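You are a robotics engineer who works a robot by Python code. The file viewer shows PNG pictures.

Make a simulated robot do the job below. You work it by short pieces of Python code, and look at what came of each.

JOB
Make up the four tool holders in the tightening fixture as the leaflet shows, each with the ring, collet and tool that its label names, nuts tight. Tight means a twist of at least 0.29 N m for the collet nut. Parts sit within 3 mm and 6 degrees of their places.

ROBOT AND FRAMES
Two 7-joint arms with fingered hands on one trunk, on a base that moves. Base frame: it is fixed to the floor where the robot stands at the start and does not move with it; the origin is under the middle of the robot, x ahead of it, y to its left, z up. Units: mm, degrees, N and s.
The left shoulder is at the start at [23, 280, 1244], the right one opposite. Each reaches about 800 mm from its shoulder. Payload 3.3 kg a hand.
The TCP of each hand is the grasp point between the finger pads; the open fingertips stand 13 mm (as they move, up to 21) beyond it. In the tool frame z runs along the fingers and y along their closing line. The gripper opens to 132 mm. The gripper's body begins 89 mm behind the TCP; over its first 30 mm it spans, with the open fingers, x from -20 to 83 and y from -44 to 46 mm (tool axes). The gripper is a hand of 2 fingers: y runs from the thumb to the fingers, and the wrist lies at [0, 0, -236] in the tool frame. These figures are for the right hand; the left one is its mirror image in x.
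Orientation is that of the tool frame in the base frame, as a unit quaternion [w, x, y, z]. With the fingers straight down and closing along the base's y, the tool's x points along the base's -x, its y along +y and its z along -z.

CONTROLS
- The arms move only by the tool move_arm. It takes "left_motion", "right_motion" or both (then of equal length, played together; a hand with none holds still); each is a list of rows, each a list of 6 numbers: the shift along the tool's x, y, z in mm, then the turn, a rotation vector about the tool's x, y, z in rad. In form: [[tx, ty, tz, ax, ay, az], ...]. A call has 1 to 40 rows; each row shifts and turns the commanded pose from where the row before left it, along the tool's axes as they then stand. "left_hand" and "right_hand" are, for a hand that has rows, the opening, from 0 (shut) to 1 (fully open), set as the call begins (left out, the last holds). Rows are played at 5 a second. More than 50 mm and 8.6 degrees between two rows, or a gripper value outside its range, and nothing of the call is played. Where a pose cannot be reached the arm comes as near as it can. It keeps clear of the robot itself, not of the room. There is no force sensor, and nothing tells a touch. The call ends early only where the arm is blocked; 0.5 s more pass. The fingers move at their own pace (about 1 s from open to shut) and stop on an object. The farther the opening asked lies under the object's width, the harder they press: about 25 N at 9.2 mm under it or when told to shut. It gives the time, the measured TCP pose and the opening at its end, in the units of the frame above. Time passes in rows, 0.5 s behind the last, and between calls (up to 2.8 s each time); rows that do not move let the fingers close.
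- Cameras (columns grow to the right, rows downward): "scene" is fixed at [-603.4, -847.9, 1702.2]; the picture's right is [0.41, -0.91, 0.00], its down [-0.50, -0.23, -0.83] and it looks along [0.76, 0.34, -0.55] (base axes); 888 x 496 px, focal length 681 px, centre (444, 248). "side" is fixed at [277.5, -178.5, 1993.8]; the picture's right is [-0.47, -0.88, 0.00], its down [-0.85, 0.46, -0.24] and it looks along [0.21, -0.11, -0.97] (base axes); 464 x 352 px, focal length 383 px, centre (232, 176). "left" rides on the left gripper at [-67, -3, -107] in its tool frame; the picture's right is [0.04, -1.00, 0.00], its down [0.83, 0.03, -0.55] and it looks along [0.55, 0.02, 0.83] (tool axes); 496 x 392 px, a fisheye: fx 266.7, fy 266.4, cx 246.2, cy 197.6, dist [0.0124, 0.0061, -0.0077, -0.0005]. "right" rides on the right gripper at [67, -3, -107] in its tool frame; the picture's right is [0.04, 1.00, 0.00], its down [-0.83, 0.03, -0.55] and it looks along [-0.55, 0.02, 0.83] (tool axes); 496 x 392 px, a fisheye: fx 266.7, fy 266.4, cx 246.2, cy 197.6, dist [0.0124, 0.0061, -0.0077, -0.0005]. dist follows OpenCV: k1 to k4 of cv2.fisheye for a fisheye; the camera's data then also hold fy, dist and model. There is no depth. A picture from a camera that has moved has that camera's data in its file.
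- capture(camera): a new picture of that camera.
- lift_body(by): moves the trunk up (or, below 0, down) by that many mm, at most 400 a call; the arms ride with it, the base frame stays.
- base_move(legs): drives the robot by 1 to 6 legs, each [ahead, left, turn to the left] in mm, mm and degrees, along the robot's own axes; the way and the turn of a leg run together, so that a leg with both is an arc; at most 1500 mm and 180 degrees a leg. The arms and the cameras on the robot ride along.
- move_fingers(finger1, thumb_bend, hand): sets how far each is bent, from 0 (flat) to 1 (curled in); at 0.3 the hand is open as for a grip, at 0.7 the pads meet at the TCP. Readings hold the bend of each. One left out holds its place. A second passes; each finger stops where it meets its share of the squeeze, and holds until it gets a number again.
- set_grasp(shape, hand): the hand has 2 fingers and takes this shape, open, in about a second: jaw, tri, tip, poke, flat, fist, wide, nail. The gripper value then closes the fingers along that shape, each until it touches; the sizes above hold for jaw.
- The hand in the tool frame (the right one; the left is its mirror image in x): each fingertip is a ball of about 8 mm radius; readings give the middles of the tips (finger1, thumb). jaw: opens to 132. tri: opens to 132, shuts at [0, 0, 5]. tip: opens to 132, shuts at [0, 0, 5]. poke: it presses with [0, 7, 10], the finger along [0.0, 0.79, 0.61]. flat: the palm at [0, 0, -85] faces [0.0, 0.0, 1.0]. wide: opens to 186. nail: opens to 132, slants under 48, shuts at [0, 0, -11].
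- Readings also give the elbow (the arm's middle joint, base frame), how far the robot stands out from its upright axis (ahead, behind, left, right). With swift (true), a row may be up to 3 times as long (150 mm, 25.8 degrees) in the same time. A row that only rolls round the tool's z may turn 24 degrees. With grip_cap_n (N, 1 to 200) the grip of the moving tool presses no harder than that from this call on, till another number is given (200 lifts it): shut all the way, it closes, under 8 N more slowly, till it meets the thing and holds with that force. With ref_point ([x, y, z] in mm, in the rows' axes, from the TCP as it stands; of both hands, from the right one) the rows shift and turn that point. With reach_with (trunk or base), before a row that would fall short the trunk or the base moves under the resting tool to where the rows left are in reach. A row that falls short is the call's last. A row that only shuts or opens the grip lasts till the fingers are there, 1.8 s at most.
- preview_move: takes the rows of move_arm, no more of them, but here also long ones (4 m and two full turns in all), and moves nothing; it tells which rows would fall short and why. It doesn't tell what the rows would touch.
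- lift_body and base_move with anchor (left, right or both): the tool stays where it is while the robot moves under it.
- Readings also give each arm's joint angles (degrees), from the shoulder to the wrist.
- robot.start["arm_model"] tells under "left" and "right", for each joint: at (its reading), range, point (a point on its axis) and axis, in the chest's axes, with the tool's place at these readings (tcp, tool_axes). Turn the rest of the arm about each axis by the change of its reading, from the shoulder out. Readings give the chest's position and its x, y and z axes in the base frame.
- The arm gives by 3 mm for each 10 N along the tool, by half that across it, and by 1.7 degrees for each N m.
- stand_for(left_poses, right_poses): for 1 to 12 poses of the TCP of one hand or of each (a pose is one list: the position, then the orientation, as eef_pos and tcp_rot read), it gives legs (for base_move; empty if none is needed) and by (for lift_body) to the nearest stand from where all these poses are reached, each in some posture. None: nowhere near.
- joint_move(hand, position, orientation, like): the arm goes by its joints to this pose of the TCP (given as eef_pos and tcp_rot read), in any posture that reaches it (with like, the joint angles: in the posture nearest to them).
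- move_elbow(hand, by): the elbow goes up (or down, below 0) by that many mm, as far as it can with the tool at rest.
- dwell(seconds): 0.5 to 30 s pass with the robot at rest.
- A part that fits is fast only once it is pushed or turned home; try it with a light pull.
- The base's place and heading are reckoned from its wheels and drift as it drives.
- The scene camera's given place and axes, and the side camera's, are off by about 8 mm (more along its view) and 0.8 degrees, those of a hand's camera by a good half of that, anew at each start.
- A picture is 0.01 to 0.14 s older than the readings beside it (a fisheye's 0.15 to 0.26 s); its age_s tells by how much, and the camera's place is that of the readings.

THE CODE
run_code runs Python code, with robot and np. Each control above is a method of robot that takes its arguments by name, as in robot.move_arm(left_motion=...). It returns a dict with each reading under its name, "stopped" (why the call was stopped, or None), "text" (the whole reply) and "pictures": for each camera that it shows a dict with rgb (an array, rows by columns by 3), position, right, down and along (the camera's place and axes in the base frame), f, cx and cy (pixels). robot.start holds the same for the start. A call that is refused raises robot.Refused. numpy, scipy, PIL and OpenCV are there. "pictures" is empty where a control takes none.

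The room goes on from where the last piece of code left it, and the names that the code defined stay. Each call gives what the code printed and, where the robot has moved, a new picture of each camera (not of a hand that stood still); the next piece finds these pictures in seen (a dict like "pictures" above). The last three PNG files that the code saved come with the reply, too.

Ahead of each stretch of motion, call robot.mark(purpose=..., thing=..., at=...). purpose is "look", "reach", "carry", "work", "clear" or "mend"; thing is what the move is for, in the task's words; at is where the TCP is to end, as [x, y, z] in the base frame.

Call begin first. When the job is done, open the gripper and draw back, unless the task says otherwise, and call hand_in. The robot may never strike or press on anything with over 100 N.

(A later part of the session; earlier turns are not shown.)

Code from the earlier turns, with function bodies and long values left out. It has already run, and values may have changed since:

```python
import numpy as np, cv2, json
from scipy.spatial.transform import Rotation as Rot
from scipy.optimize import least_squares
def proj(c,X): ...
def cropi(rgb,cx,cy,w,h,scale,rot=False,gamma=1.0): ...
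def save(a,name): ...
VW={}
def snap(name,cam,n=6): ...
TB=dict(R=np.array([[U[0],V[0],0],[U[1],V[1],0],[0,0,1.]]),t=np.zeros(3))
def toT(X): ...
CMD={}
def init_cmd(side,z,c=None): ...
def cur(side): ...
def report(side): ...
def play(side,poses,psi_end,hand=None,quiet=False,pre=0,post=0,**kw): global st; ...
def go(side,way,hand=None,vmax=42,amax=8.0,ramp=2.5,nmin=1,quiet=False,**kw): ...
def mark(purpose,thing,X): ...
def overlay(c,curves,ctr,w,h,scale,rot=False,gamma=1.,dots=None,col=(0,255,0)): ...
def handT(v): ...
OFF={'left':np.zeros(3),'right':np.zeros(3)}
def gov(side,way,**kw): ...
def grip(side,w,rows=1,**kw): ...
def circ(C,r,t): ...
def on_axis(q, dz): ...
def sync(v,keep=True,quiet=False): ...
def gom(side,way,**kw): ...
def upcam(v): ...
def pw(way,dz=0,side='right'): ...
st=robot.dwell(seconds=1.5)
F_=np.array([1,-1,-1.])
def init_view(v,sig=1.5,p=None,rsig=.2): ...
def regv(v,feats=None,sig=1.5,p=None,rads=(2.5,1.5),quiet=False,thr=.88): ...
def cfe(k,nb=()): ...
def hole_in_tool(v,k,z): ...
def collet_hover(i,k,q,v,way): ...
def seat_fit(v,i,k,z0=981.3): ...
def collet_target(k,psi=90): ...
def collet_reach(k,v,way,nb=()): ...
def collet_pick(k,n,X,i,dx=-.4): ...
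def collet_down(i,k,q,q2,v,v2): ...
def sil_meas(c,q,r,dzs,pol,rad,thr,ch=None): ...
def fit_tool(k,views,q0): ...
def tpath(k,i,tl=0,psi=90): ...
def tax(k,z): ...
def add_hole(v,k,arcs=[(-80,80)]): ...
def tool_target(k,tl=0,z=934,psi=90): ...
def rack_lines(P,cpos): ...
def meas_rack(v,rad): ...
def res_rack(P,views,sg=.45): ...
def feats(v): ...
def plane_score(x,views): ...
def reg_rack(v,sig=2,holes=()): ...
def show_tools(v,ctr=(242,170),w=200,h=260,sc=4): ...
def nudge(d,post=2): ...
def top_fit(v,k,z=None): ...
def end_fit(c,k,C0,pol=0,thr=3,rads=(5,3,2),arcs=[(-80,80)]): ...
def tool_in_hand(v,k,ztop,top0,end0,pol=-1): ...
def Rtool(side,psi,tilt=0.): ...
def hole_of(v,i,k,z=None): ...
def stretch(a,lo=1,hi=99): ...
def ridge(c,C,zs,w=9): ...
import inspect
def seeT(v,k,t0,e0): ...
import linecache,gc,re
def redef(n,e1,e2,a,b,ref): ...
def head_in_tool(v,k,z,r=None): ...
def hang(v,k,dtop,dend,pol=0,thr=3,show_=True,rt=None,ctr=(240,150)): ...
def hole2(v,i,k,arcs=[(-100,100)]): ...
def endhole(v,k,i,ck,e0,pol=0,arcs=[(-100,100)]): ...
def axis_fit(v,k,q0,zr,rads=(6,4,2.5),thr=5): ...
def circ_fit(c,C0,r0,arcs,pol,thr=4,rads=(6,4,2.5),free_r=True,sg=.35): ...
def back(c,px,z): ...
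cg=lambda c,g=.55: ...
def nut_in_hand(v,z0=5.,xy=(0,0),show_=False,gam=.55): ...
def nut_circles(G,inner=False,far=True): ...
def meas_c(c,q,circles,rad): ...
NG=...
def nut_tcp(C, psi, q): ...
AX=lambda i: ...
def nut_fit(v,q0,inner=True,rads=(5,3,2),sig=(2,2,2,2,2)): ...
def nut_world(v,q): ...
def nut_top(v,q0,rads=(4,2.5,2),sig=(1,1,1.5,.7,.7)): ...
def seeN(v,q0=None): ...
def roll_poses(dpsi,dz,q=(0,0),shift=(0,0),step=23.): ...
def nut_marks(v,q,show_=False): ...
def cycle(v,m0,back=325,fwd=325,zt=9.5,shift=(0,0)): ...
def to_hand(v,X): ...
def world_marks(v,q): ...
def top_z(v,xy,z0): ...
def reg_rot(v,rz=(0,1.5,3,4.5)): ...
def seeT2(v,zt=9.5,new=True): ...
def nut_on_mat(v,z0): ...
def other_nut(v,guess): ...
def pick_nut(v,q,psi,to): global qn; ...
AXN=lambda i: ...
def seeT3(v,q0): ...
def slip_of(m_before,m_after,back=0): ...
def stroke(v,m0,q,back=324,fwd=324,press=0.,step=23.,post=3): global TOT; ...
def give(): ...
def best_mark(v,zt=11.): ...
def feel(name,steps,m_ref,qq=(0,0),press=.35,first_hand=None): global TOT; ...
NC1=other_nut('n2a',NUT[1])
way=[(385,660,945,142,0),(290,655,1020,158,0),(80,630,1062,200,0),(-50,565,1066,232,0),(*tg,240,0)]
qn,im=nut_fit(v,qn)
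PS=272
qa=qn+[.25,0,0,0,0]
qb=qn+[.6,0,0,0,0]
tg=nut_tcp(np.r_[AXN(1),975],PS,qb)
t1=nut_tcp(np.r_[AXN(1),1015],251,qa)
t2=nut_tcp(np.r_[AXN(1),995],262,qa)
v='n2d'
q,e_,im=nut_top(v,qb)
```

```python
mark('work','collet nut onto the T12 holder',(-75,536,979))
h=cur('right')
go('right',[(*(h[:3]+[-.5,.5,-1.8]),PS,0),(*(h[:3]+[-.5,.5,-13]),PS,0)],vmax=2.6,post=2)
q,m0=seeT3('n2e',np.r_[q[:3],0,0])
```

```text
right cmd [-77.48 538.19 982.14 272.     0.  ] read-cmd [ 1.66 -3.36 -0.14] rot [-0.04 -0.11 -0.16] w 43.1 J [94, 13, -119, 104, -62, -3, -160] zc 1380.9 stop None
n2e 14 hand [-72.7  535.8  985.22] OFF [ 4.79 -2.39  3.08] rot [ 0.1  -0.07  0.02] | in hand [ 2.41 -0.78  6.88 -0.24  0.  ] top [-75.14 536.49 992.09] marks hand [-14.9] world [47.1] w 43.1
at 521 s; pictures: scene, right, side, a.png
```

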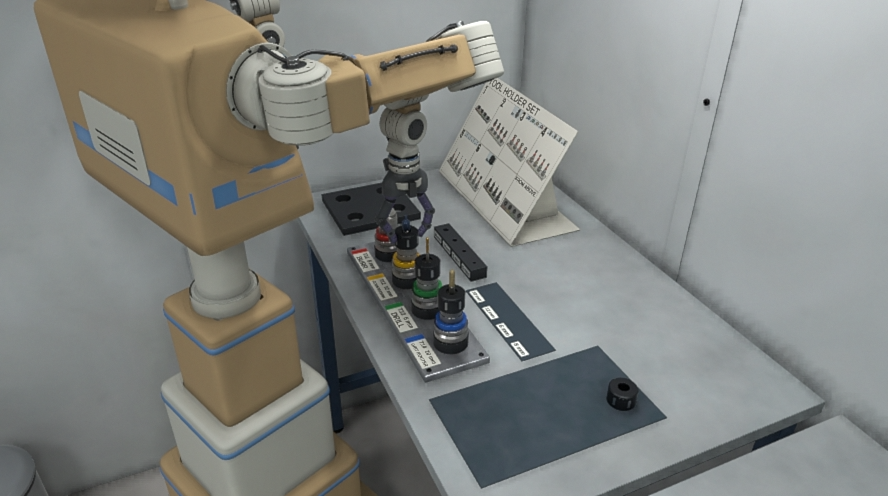

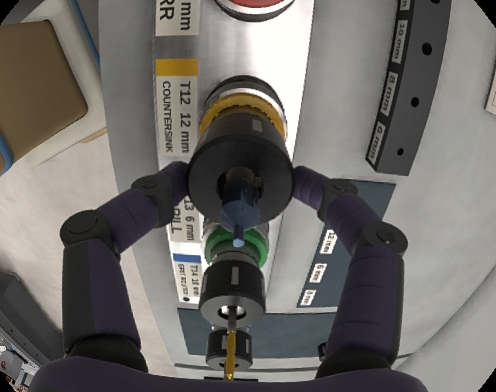

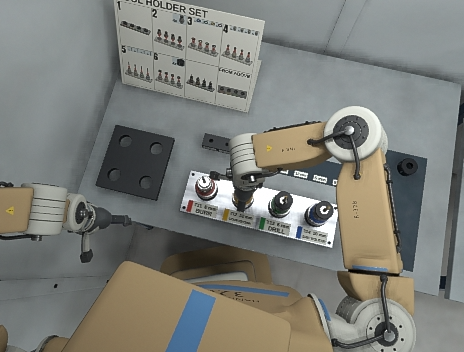

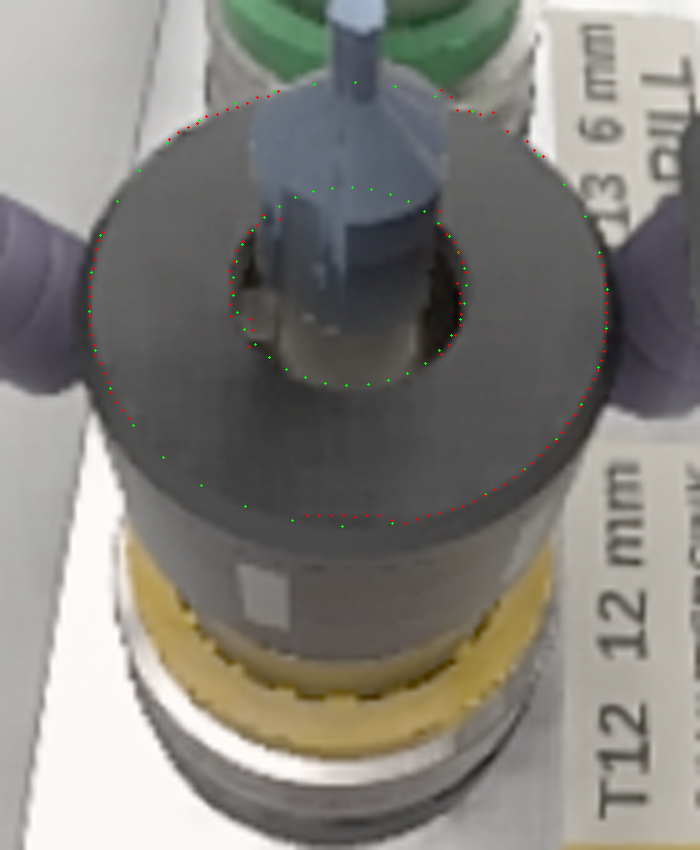

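```python
TOT=0
P_,pe=roll_poses(-324,-1.9,q[:2]); play('right',P_,pe,post=2); TOT+=324
q,m1=seeT3('n2f',np.r_[q[:3],0,0]); print('slip',slip_of(m0,m1))
```

```text
right cmd [-77.54 539.76 980.24 -52.     0.  ] read-cmd [ 2.64 -2.07  0.16] rot [ 0.22 -0.13 -0.09] w 42.9 J [86, 16, -107, 102, -73, -8, 160] zc 1381.4 stop None
n2f 19 hand [-72.9  537.64 984.06] OFF [ 4.63 -2.12  3.82] rot [ 0.19 -0.04  0.15] | in hand [ 2.23 -1.11  6.58 -2.22 -1.85] top [-75.35 537.11 990.64] marks hand [-15.5] world [22.7] w 42.9
slip -0.6
at 524 s; pictures: scene, right, side, a.png
```

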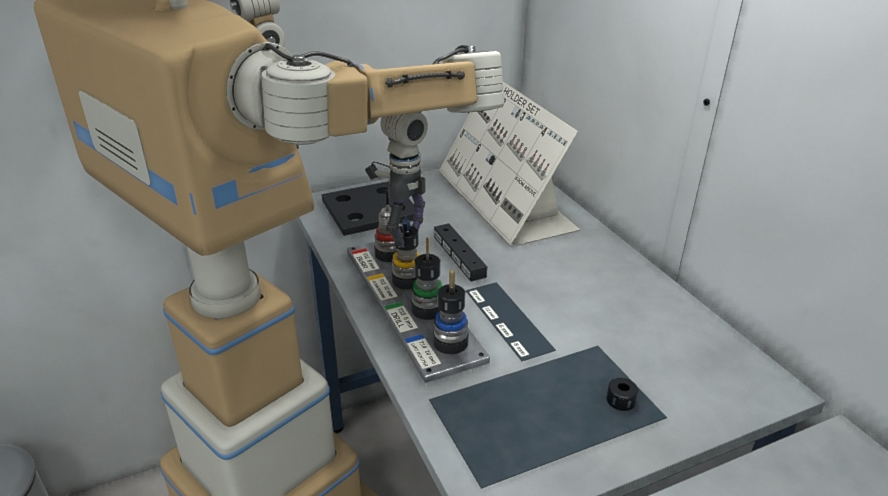

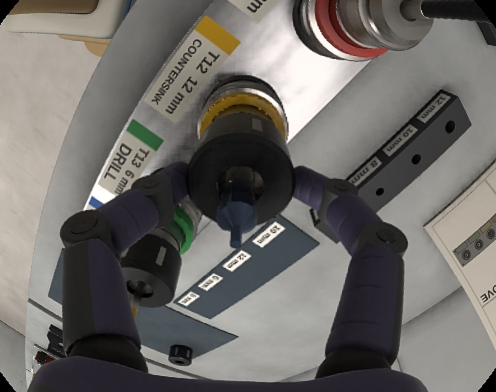

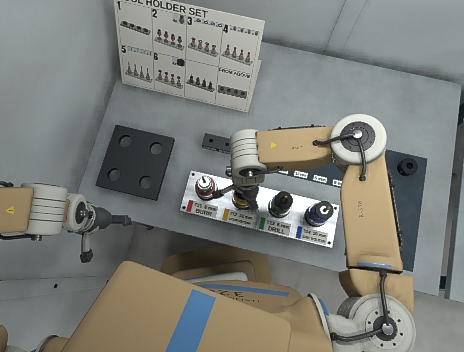

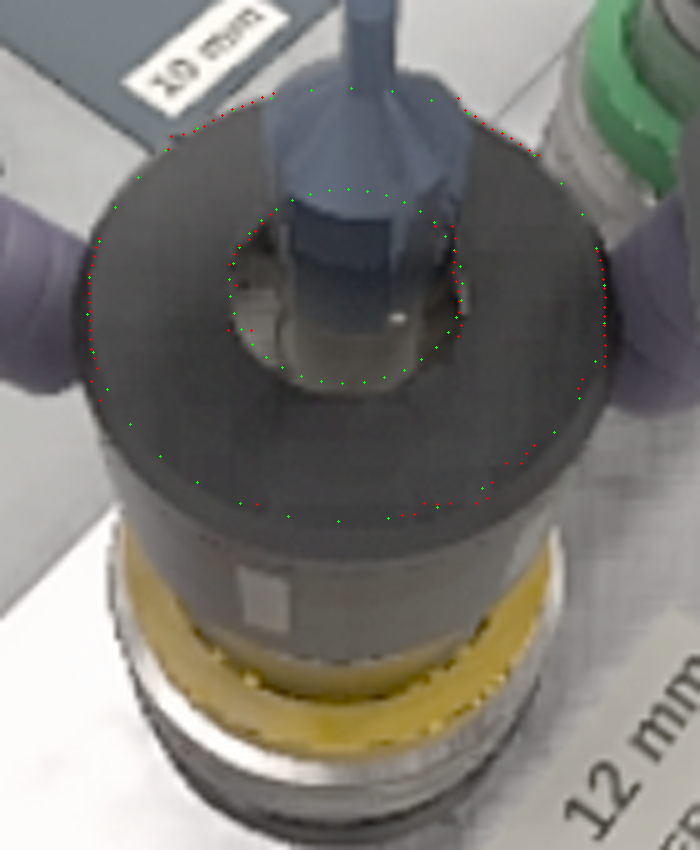

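```python
def axq(v,i): return np.r_[to_hand(v,np.r_[AXN(i)+[0,.1],989]),0,0]
print(axq('n2f',1))
q,m2=stroke('n2g',m1,axq('n2f',1),post=2); print(axq('n2g',1))
m2=[a for a in m2 if abs(a)<46]
if abs(slip_of(m1,m2,324))<5 and st['right_width']>41:
    q,m3=stroke('n2h',m2,axq('n2g',1)*.5,post=2); m3=[a for a in m3 if abs(a)<46]; print(axq('n2h',1),slip_of(m2,m3,324))
```

```text
[ 2.59 -0.39  4.95  0.    0.  ]
right cmd [-79.82 538.47 978.89 -52.     0.  ] read-cmd [ 2.12 -1.56  0.21] rot [ 0.    0.   -0.42] w 43.9 J [85, 16, -107, 101, -73, -9, 160] zc 1382.9 stop None
n2g 18 hand [-74.68 536.04 981.67] OFF [ 5.14 -2.44  2.79] rot [ 0.12 -0.02 -0.1 ] | in hand [ 0.24 -0.93  7.67 -0.57 -0.25] top [-75.44 536.6  989.35] marks hand [20.5] world [58.4] w 43.9
slip 0.0 total 648
[ 0.2  -0.55  7.33  0.    0.  ]
right cmd [-80.07 538.63 977.54 -52.     0.  ] read-cmd [ 2.67 -4.14  0.46] rot [-0.01 -0.11 -0.09] w 43.5 J [86, 15, -108, 102, -72, -8, 160] zc 1380.4 stop None
n2h 17 hand [-75.07 535.67 980.78] OFF [ 5.   -2.95  3.25] rot [0.19 0.03 0.07] | in hand [-0.12 -0.96  7.4  -0.59 -0.43] top [-75.56 536.48 988.18] marks hand [-1.8] world [36.3] w 43.5
slip 1.7 total 972
[-0.33 -0.61  8.22  0.    0.  ] 1.7
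at 543 s; pictures: scene, right, side, a.png
```

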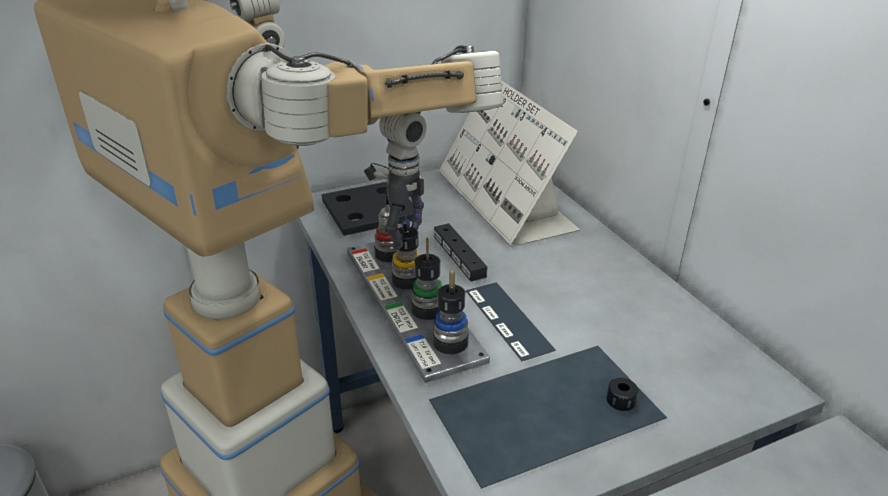

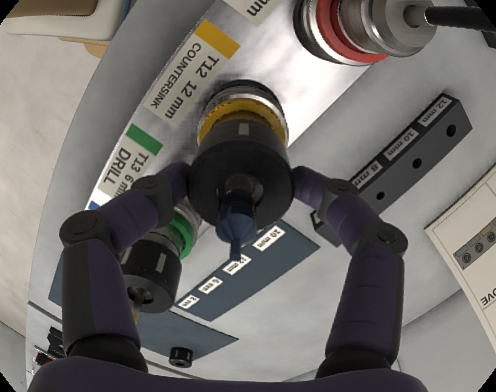

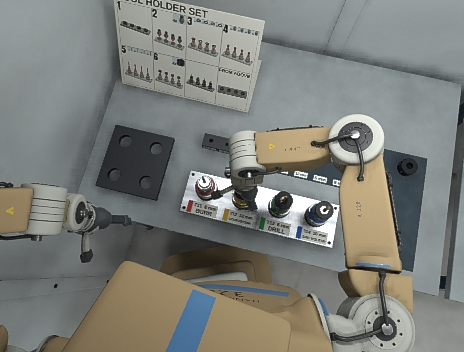

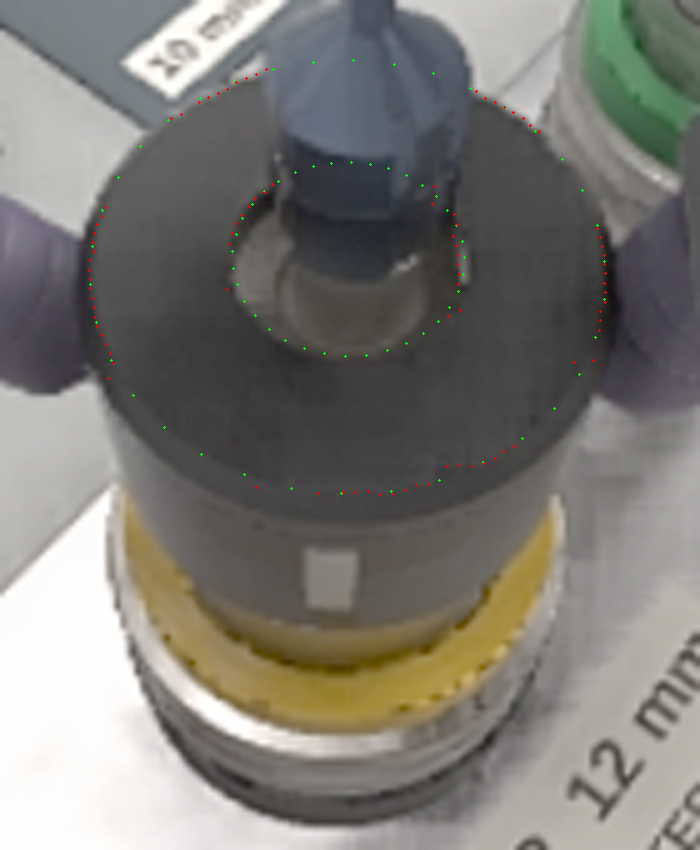

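```python
def best_mark(v,zt=8.5):
    q=np.array([0,-.5,zt,0,0]); return [a for a in nut_marks(v,q) if abs(a)<46]
def finish(name,vprev,i,m3,back=215,steps=(120,36,27,25,25)):
    sh=(Rtool('right',cur('right')[3],0)@(np.r_[axq(vprev,i)[:2]*.5,0]*F_))[:2]
    P_,pe=roll_poses(back,0,shift=sh); play('right',P_,pe,hand=60/132,pre=1,post=1,quiet=True)
    v=feel(name,steps,m3[0]-back,first_hand=True)
    save(cropi(VW[v]['rgb'],240,160,140,170,5,True,.55),'a.png'); return v
v=finish('n2k','n2h',1,m3)
```

```text
total 1092 give -0.16 marks [-33.9, 24.6] slip 2.1 w 44.6 J7 65.4 read-cmd [ 0.89 -3.04  0.66]
total 1128 give -0.13 marks [-34.0, 25.3] slip 2.5 w 44.6 J7 100.6 read-cmd [ 1.05 -2.62  0.86]
total 1155 give 0.29 marks [-23.6] slip 13.2 w 44.3 J7 127.4 read-cmd [ 1.11 -4.33  0.93]
at 552 s; pictures: scene, right, side, a.png
```

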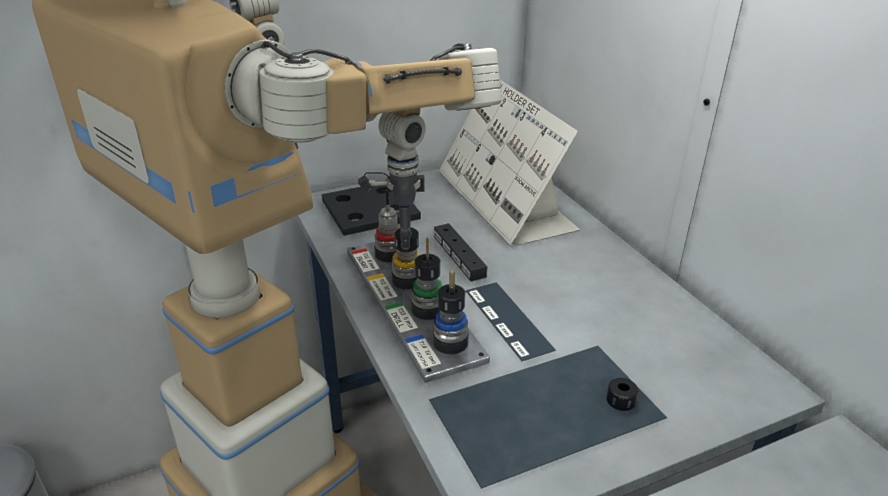

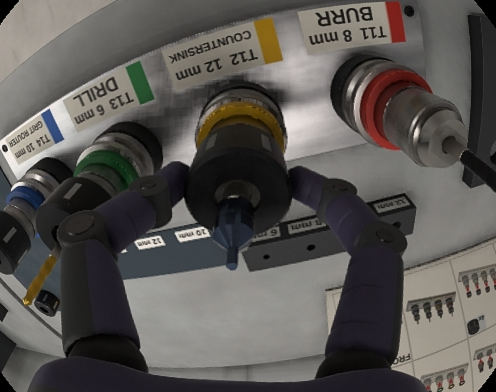

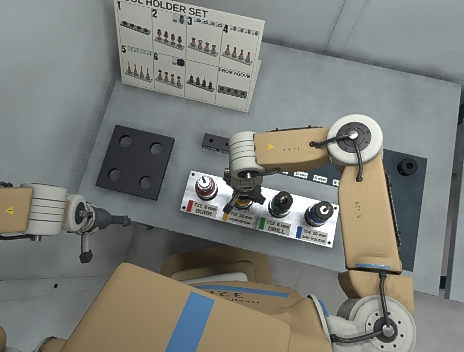

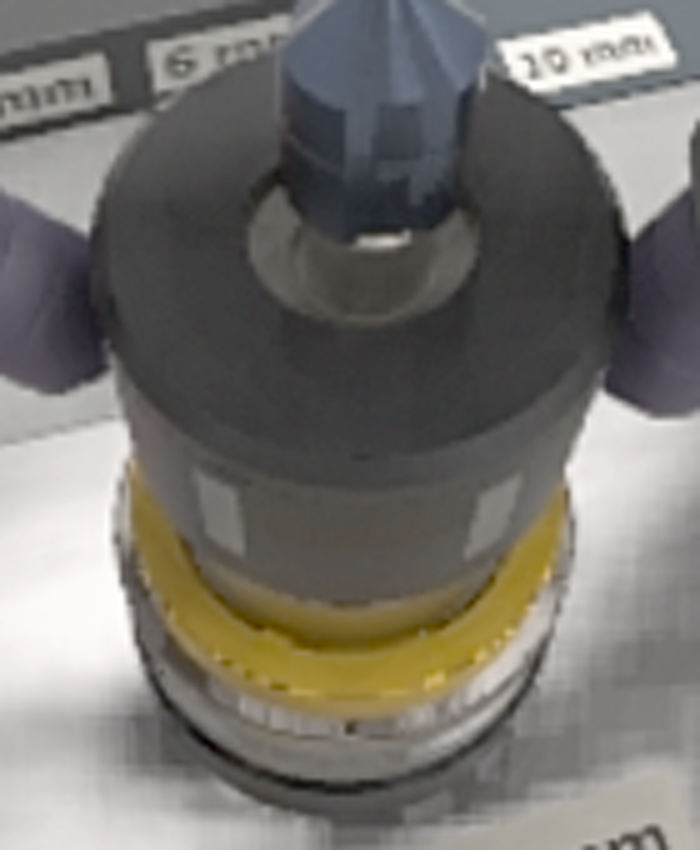

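```python
def nut_sil(v,q0,rads=(7,4,2.5)):
    """nut by its outline and hole, upright"""
    c=cg(upcam(v)); q=np.array(q0,float)
    L=[(0,NG['rh'],[(-60,60)],-1,4,.3),(-NG['ch'],25,[(105,150),(210,255)],0,6,.5),(0,NG['rt'],[(140,160),(200,220)],0,6,.6),(-NG['ch'],25,[(-60,60)],0,2.5,.6)]
    for rad in rads:
        M=meas_c(c,q,L,rad)
        s=least_squares(lambda x:np.concatenate([((proj(c,circ(on_axis(x,L[j][0]),L[j][1],t))-p)*n).sum(1) for j,t,p,n in M]+[(x-q0)/np.array([3,3,.5,.3,.3])]),q,loss='cauchy'); q=s.x
    return q,overlay(upcam(v),[circ(on_axis(q,a[0]),a[1],np.arange(0,360,10)) for a in L],(240,160),140,170,5,True,.55,np.concatenate([m[2] for m in M]))
v='n2l'; snap(v,'right'); got=reg_rot(v,(0,2,4)); p,R=handT(v)
print(len(got),p,np.degrees(Rot.from_matrix(R@(TB['R'].T@CMD['right'][1]).T).as_rotvec()),'axis in hand',axq(v,1),cur('right'))
q,im=nut_sil(v,np.array([-2,0,987.4-p[2],0,0])); print(q,nut_world(v,q)); save(im,'a.png')
```

```text
21 [-76.09 534.63 979.11] [0.11 0.12 2.3 ] axis in hand [-1.91  0.32  9.89  0.    0.  ] [-80.13 538.97 974.87 -20.     0.  ]
[-2.9   0.2   8.02 -1.18 -0.02] (array([-75.  , 537.32, 987.13]), array([-75.25, 536.76, 956.19]), array([0.47, 1.03]))
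at 552 s; pictures: a.png
```

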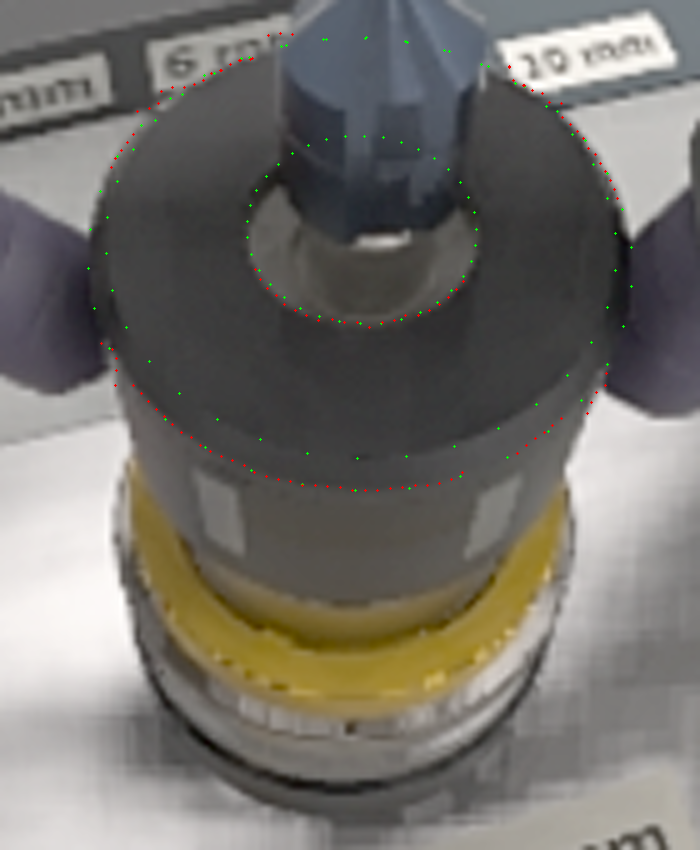

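```python
P_,pe=roll_poses(12,1.5,step=12); play('right',P_,pe,hand=58/132,pre=1,post=1,quiet=True); g0=give()
v='n2m'; snap(v,'right'); got=reg_rot(v,(0,-1.5)); p,R=handT(v); print(len(got),p,'rot',np.degrees(Rot.from_matrix(R@(TB['R'].T@CMD['right'][1]).T).as_rotvec()),'give',g0,'axis in hand',axq(v,1))
q,im=nut_sil(v,np.array([0,0,987.2-p[2],0,0])); print(q,nut_world(v,q)[0],nut_marks(v,q),world_marks(v,q)); save(im,'a.png')
```

```text
15 [-75.66 535.4  979.39] rot [ 0.06 -0.07  0.09] give -0.015252297518960305 axis in hand [-1.    0.35  9.61  0.    0.  ]
[-0.85 -0.12  7.49 -0.05  0.18] [-75.67 536.26 986.88] [-37.0, 21.7] [45.1, 43.8]
at 554 s; pictures: scene, right, side, a.png
```

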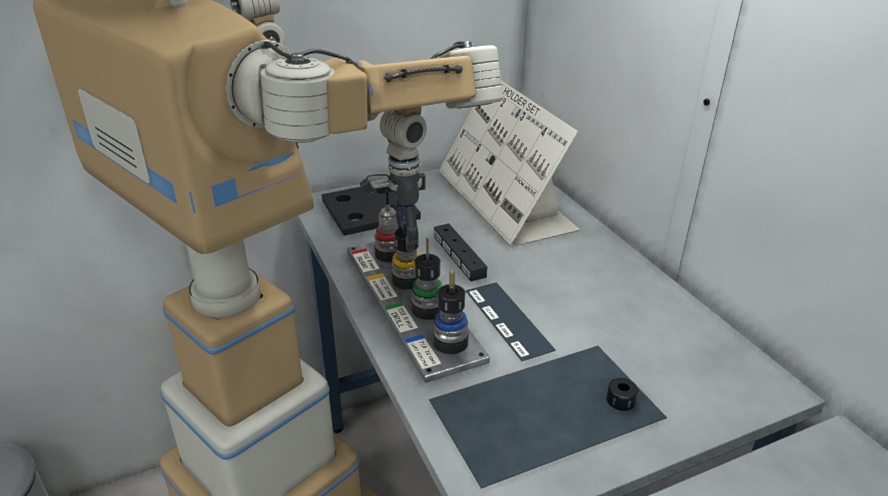

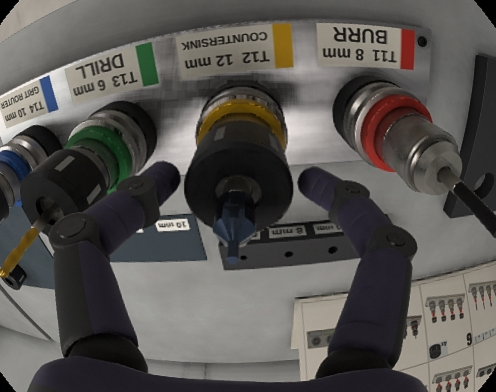

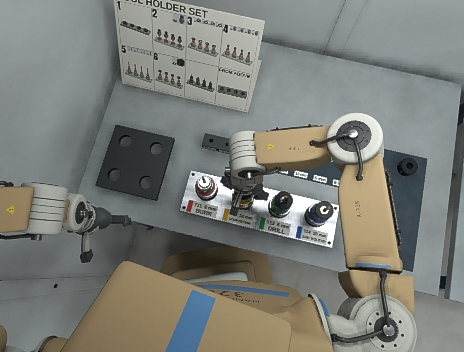

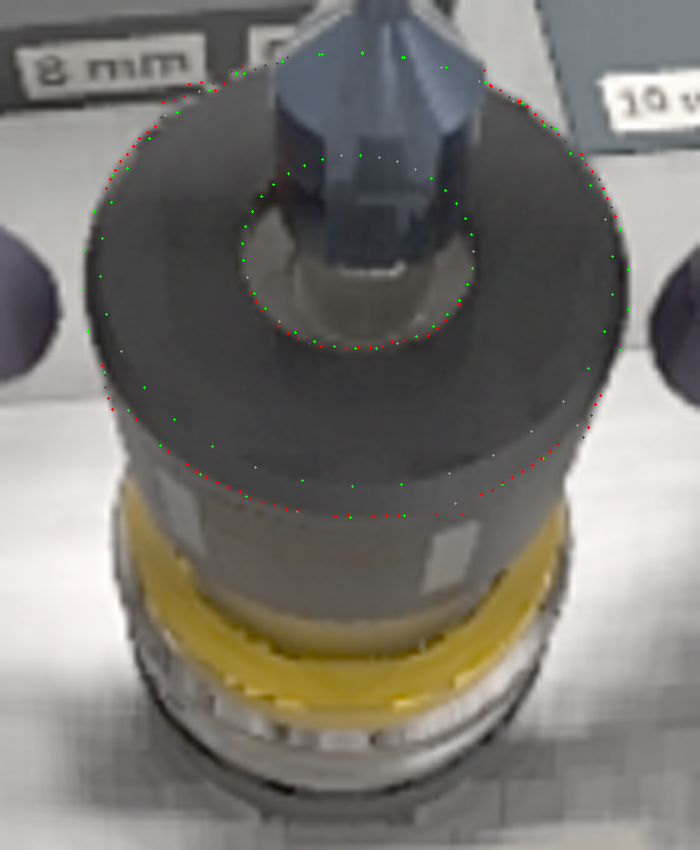

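```python
h=cur('right'); d=Rtool('right',h[3],0)@(np.r_[q[:2],0]*F_)
go('right',[(*(h[:3]+d),h[3],0)],hand=0,vmax=3,post=1,quiet=True)
P_,pe=roll_poses(-10,-2.,step=4); play('right',P_,pe,post=1); print('give',give())
v='n2n'; snap(v,'right'); got=reg_rot(v,(0,2,4)); p,R=handT(v); print(len(got),p,'rot',np.degrees(Rot.from_matrix(R@(TB['R'].T@CMD['right'][1]).T).as_rotvec()))
q,im=nut_sil(v,np.array([0,0,987.2-p[2],0,0])); print(q,nut_world(v,q)[0],nut_marks(v,q),world_marks(v,q)); save(im,'a.png')
```

```text
right cmd [-80.13 539.83 974.37 -18.     0.  ] read-cmd [ 1.79 -5.65  1.03] rot [-0.25  0.06  0.71] w 44.4 J [86, 15, -109, 100, -70, -8, 124] zc 1384.5 stop None
give 0.7058736971074566
17 [-75.64 534.65 978.56] rot [-0.31  0.01  2.32]
[-1.86 -0.38  8.13  0.13  0.13] [-75.5  536.59 986.68] [-64.9, -30.9, 28.5] [9.4, 43.4, 42.8]
at 557 s; pictures: scene, right, side, a.png
```

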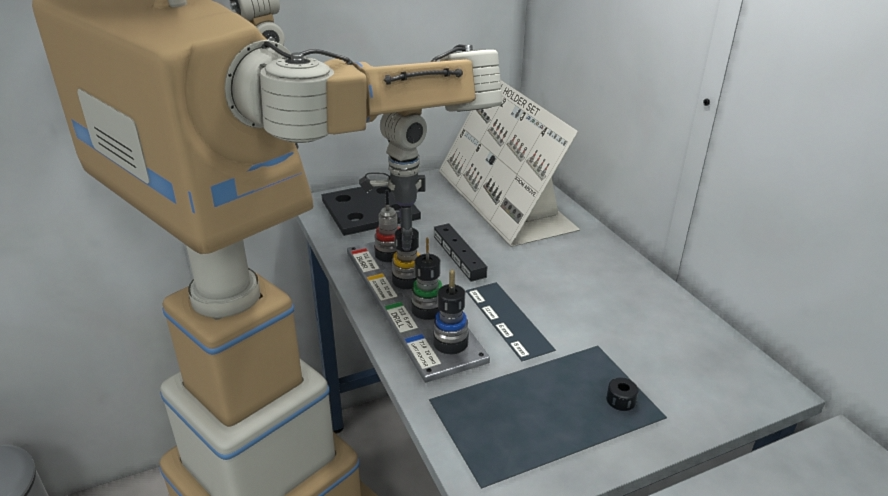

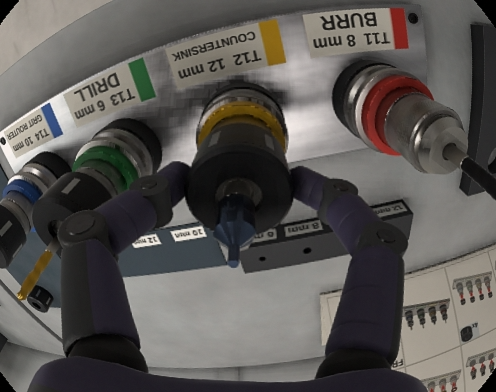

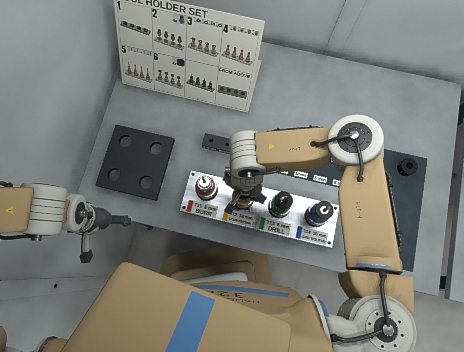

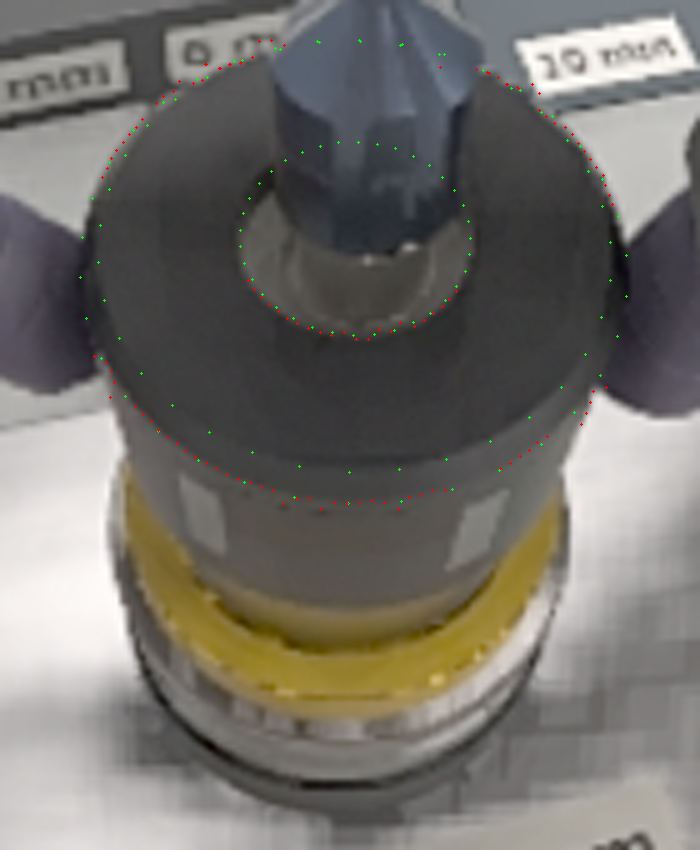

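```python
OFF['right']=np.array([4.8,-2.6,3.2])
tg=NC1+[5.6,-1.4,3.8]+[0,0,19]
way=[(-75.3,537,1025,-8,0),(-65,552,1056,8,0),(60,630,1056,50,0),(290,720,990,115,0),(tg[0]-5,tg[1]-2,937,138,0),(*tg,140,0)]
print(pw(way+[(tg[0],tg[1],879,140,0)]))
print(pw(way+[(tg[0],tg[1],879,140,0),(380,745,945,142,0),(270,710,1020,158,0),(0,640,1064,205,0),(-160,565,1068,235,0),(-185,536,1062,240,0),(-185,536,980,268,0)]))
```

```text
right hand would fall short: row 7 (row 7: joint 3 at its end (1 is at the shoulder); short by 16.0 mm and 0.0 degrees; the last pose is in reach with the trunk moved by -150.0 mm; with reach_with the robot looks for a place from 
right hand would fall short: row 7 (row 7: joint 3 at its end (1 is at the shoulder); short by 16.0 mm and 0.0 degrees; the last pose is in reach with the trunk moved by -50.0 mm; with reach_with the robot looks for a place from w
at 557 s; pictures: scene, side
```

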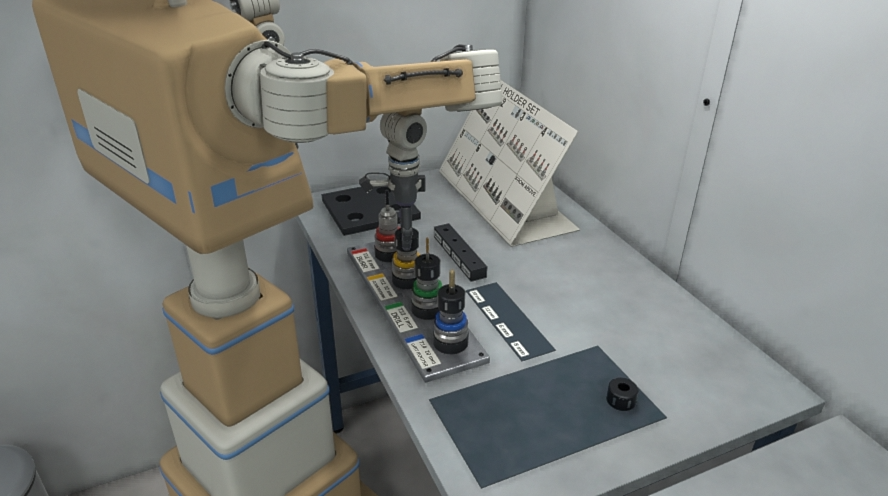

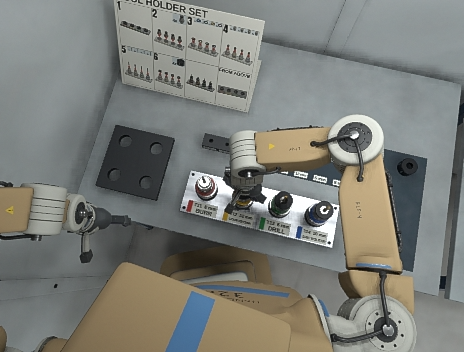

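```python
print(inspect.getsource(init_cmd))
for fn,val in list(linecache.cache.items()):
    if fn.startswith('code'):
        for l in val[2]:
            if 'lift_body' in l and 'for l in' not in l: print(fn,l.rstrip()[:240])
for dz in (-20,-30,-40,-55):
    w=[(x[0],x[1],x[2],x[3],x[4]) for x in way[:4]]
    full=w+[(tg[0]-5,tg[1]-2,937-dz,138,0),(tg[0],tg[1],908-dz,140,0),(tg[0],tg[1],874-dz,140,0)]+[(a[0],a[1],a[2]-dz,a[3],0) for a in [(380,745,945,142),(270,710,1020,158),(0,640,1064,205),(-160,565,1068,235),(-185,536,1062,240),(-185,536,980,268)]]
    print(dz,pw(full))
print(toT(np.array(st['chest position'])), toT(np.array(st['left_eef_pos'])), toT(np.array(st['left_elbow'])))
```

```text
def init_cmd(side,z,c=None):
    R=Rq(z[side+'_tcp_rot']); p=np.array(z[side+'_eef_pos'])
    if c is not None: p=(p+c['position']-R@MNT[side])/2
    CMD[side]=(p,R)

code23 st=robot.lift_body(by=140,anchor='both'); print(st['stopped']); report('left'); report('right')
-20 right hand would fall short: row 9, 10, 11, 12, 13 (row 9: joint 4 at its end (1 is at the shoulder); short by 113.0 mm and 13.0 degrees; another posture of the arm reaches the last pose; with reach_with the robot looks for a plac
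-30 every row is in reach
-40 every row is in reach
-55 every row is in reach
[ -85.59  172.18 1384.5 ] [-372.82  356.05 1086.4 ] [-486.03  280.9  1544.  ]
at 557 s; pictures: scene, side
```

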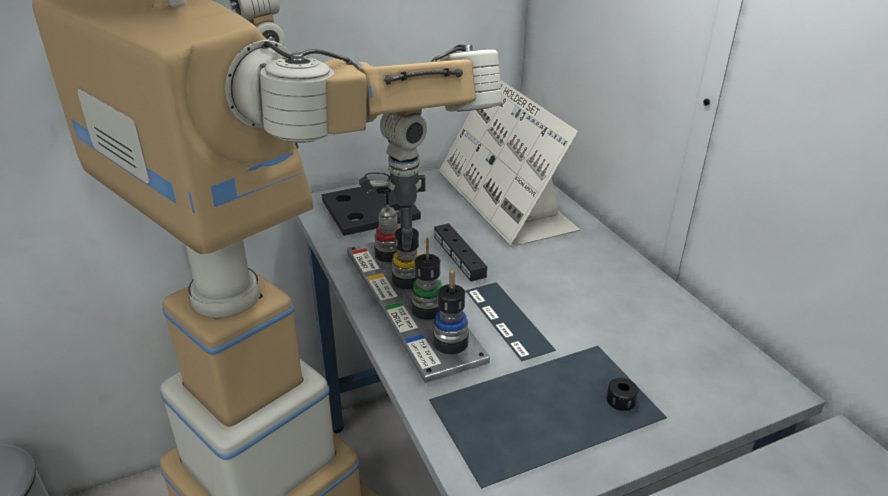

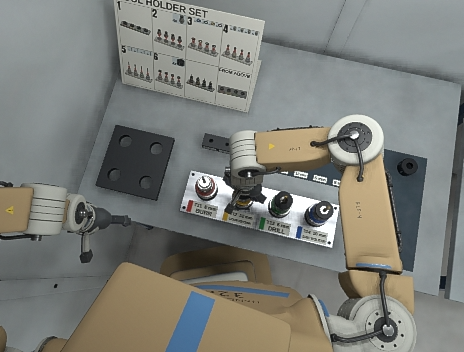

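```python
mark('clear','collet nut on T12',(-75,537,1056))
grip('right',72,rows=1,quiet=True)
way=[(-75.3,537,1025,-8,0),(-65,552,1056,8,0),(60,630,1056,50,0),(290,720,1010,115,0),(tg[0],tg[1],962,140,0)]
print(pw(way))
mark('reach','collet nut',(*tg[:2],879))
gom('right',way,vmax=42)
st=robot.lift_body(by=-50); print(st['stopped'])
p_,R_=CMD['right']; CMD['right']=(p_-[0,0,50.],R_); p_,R_=CMD['left']; CMD['left']=(p_-[0,0,50.],R_)
report('right'); report('left'); print(st['chest position'],st['chest axes'],toT(np.array(st['left_elbow'])))
q=nut_on_mat('n1a',-23)
```

```text
every row is in reach
right cmd [380.65 750.4  958.42 140.     0.  ] read-cmd [ 2.33 -2.24  0.38] rot [-0.12  0.23  0.07] w 71.3 J [80, 52, -132, 30, -54, 37, -125] zc 1384.0 stop None
the arm was blocked; the commanded pose is now the measured one
right cmd [380.65 750.4  908.42 140.     0.  ] read-cmd [ 0.75 -4.07  3.78] rot [-0.23  0.23  0.07] w 71.3 J [83, 53, -137, 35, -49, 37, -119] zc 1340.5 stop the arm was blocked; the commanded pose is now the measured one
left cmd [-370.25  356.48 1037.8    22.59   -0.09] read-cmd [-0.75  0.53  4.5 ] rot [-0.16  0.04 -0.25] w 78.3 J [111, 26, -115, 131, -66, 5, 102] zc 1340.5 stop the arm was blocked; the commanded pose is now the measured one
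[186.3, -59.7, 1340.5] [[0.943, -0.3328, -0.0069], [0.3328, 0.943, 0.0016], [0.0059, -0.0038, 1.0]] [-543.6   280.83 1425.3 ]
n1a nut in hand [  3.33  -0.5  -27.68  -0.13   0.02] 0.59
at 565 s; pictures: scene, right, left, side, a.png
```

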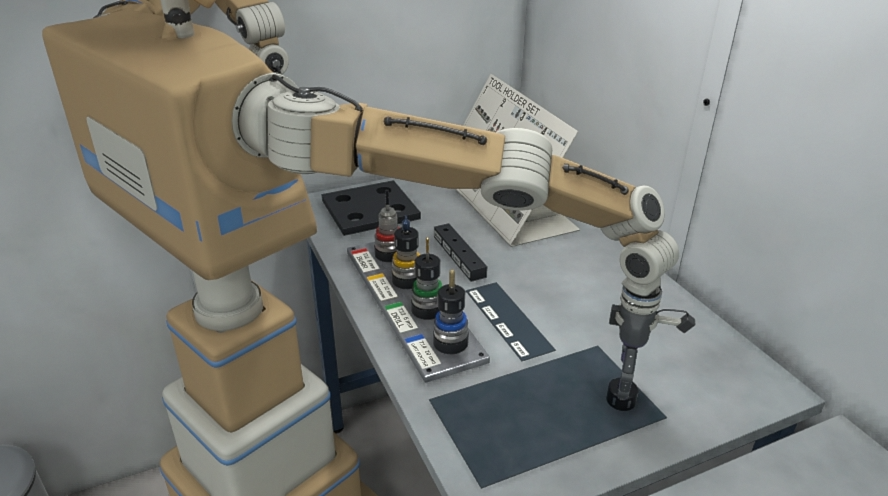

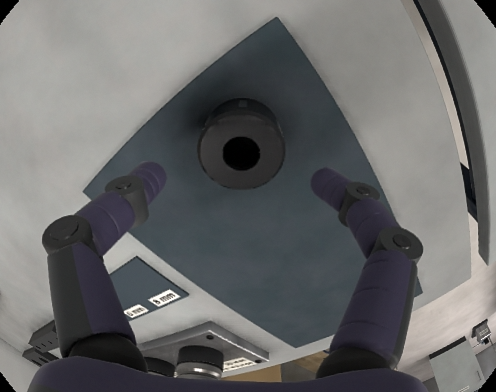

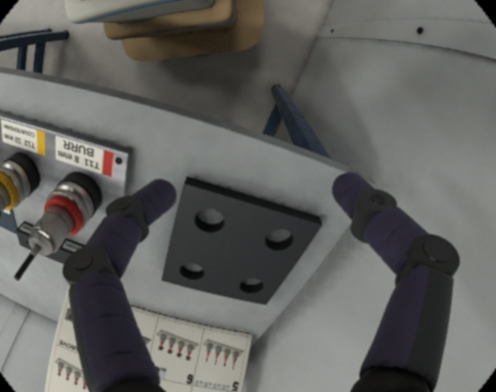

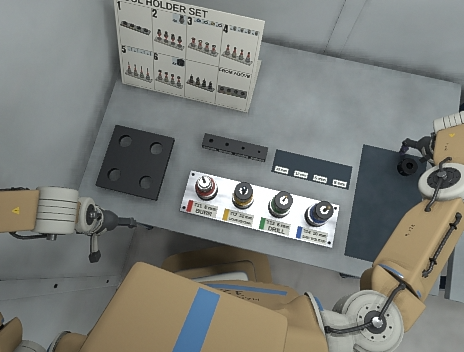

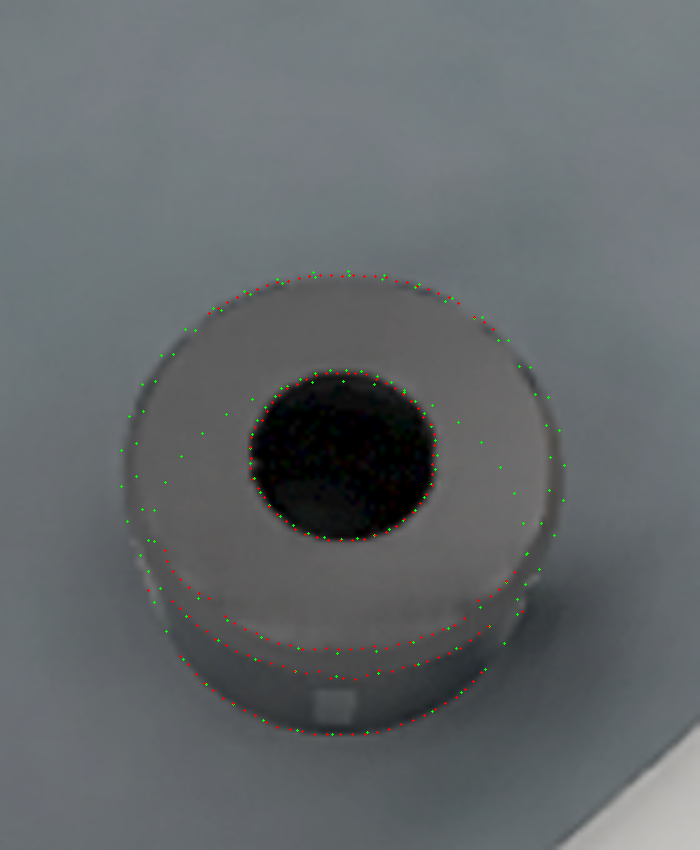

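```python
robot.mark(purpose='mend',thing='left elbow at the wall',at=[round(x,1) for x in st['left_eef_pos']])
print(st['text'][-400:])
st=robot.move_elbow(hand='left',by=70); print(st['stopped']); print(toT(np.array(st['left_elbow'])),st['left_joint angles'],st['chest position'],st['chest axes'])
report('right'); report('left')
q=nut_on_mat('n1b',-27)
```

```text
36.7, 35.1, -49.0, 37.3, -119.2]
right_elbow: [210.2, -593.1, 1293.3]
trunk travel left (down, up): [-620.0, 141.0]
robot x, y, heading: [184.6, -58.2, -19.3]
stands out: [426.0, 293.0, 447.0, 735.0]
chest position: [186.3, -59.7, 1340.5]
chest axes: [[0.943, -0.3328, -0.0069], [0.3328, 0.943, 0.0016], [0.0059, -0.0038, 1.0]]
stopped: the arm was blocked; the commanded pose is now the measured one
None
[-492.18  281.15 1496.7 ] [127.5, 14.6, -137.8, 131.8, -40.5, 6.5, 104.1] [185.3, -60.2, 1338.8] [[0.943, -0.3328, -0.0067], [0.3328, 0.943, 0.0023], [0.0055, -0.0044, 1.0]]
right cmd [380.65 750.4  908.42 140.     0.  ] read-cmd [ 1.46 -4.11  3.58] rot [-0.12  0.23  0.07] w 71.3 J [83, 53, -137, 36, -49, 37, -119] zc 1338.8 stop None
left cmd [-370.25  356.48 1037.8    22.59   -0.09] read-cmd [ 0.49 -0.1   4.9 ] rot [-0.16  0.04 -0.25] w 78.3 J [128, 15, -138, 132, -40, 6, 104] zc 1338.8 stop None
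n1b nut in hand [  2.73   0.13 -27.02  -0.13   0.  ] 0.5
at 566 s; pictures: scene, side, a.png
```

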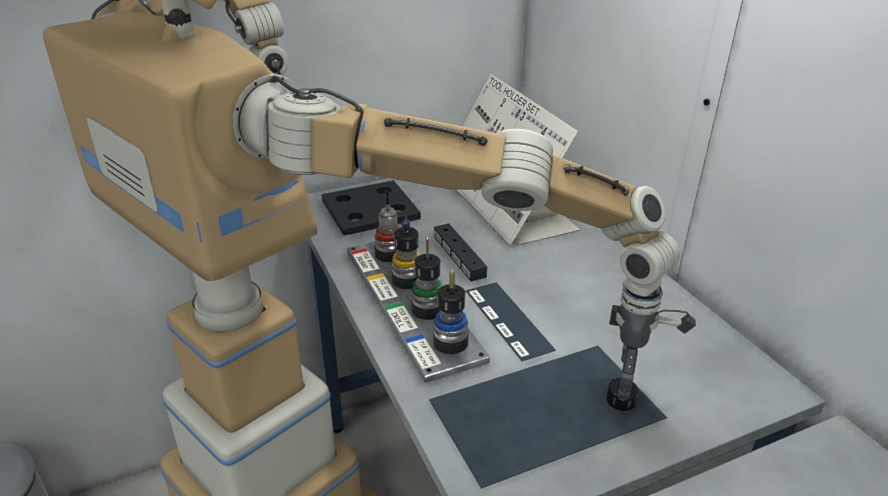

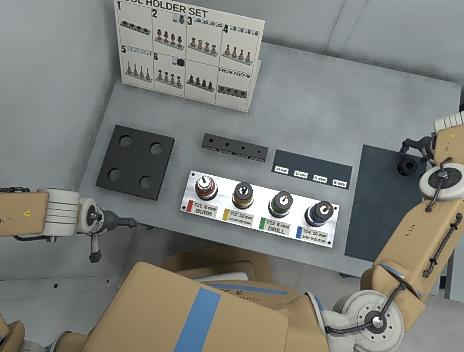

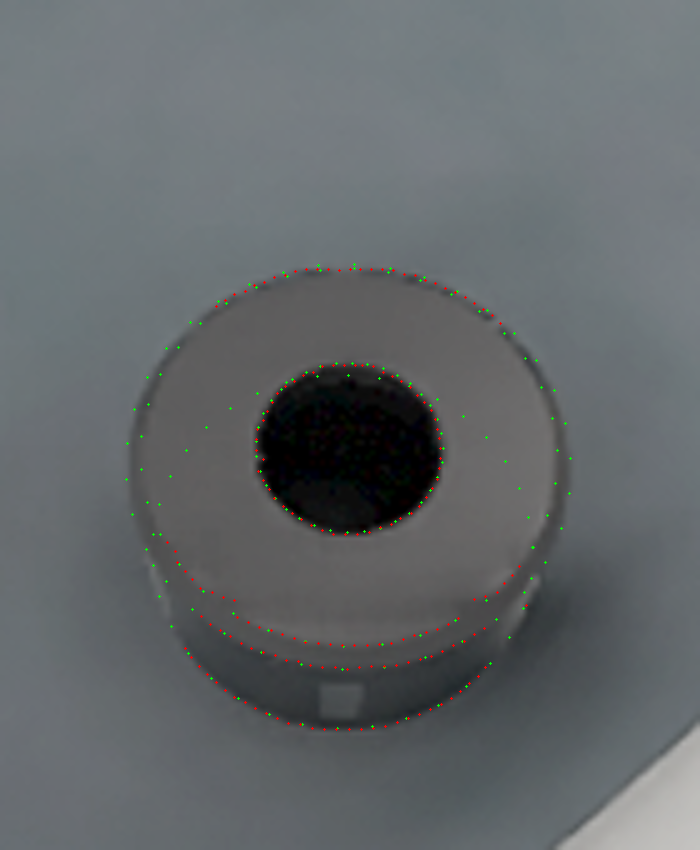

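```python
p_,R_=CMD['right']; CMD['right']=(p_+TB['R']@np.array([-.6,-1.9,3.4]),R_)
h=cur('right'); d=Rtool('right',140,0)@((q[:3]-[-.3,0,7.5])*F_); print(d)
w=[(*(h[:3]+d*[1,1,.3]),140,0),(*(h[:3]+d),140,0)]
t=pw(w+[(380,745,945,142,0),(270,710,1020,158,0),(0,640,1064,205,0),(-160,565,1068,235,0),(-185,536,1062,240,0),(-185,536,980,268,0)]); print(t)
if t.startswith('every'):
    mark('reach','collet nut',(386,749,879))
    go('right',w,vmax=11,hand=64/132,post=2)
    q=nut_on_mat('n1c',7.5); print(toT(np.array(st['left_elbow'])))
```

```text
[  1.85   2.4  -34.52]
every row is in reach
right cmd [381.9  750.91 877.3  140.     0.  ] read-cmd [ 2.37 -1.18  0.5 ] rot [-0.12  0.23  0.07] w 63.7 J [71, 47, -140, 21, -39, 48, -113] zc 1338.8 stop None
n1c nut in hand [-0.33 -0.5   7.29 -0.43 -0.2 ] 0.5
[-494.28  280.19 1496.5 ]
at 568 s; pictures: scene, right, side, a.png
```

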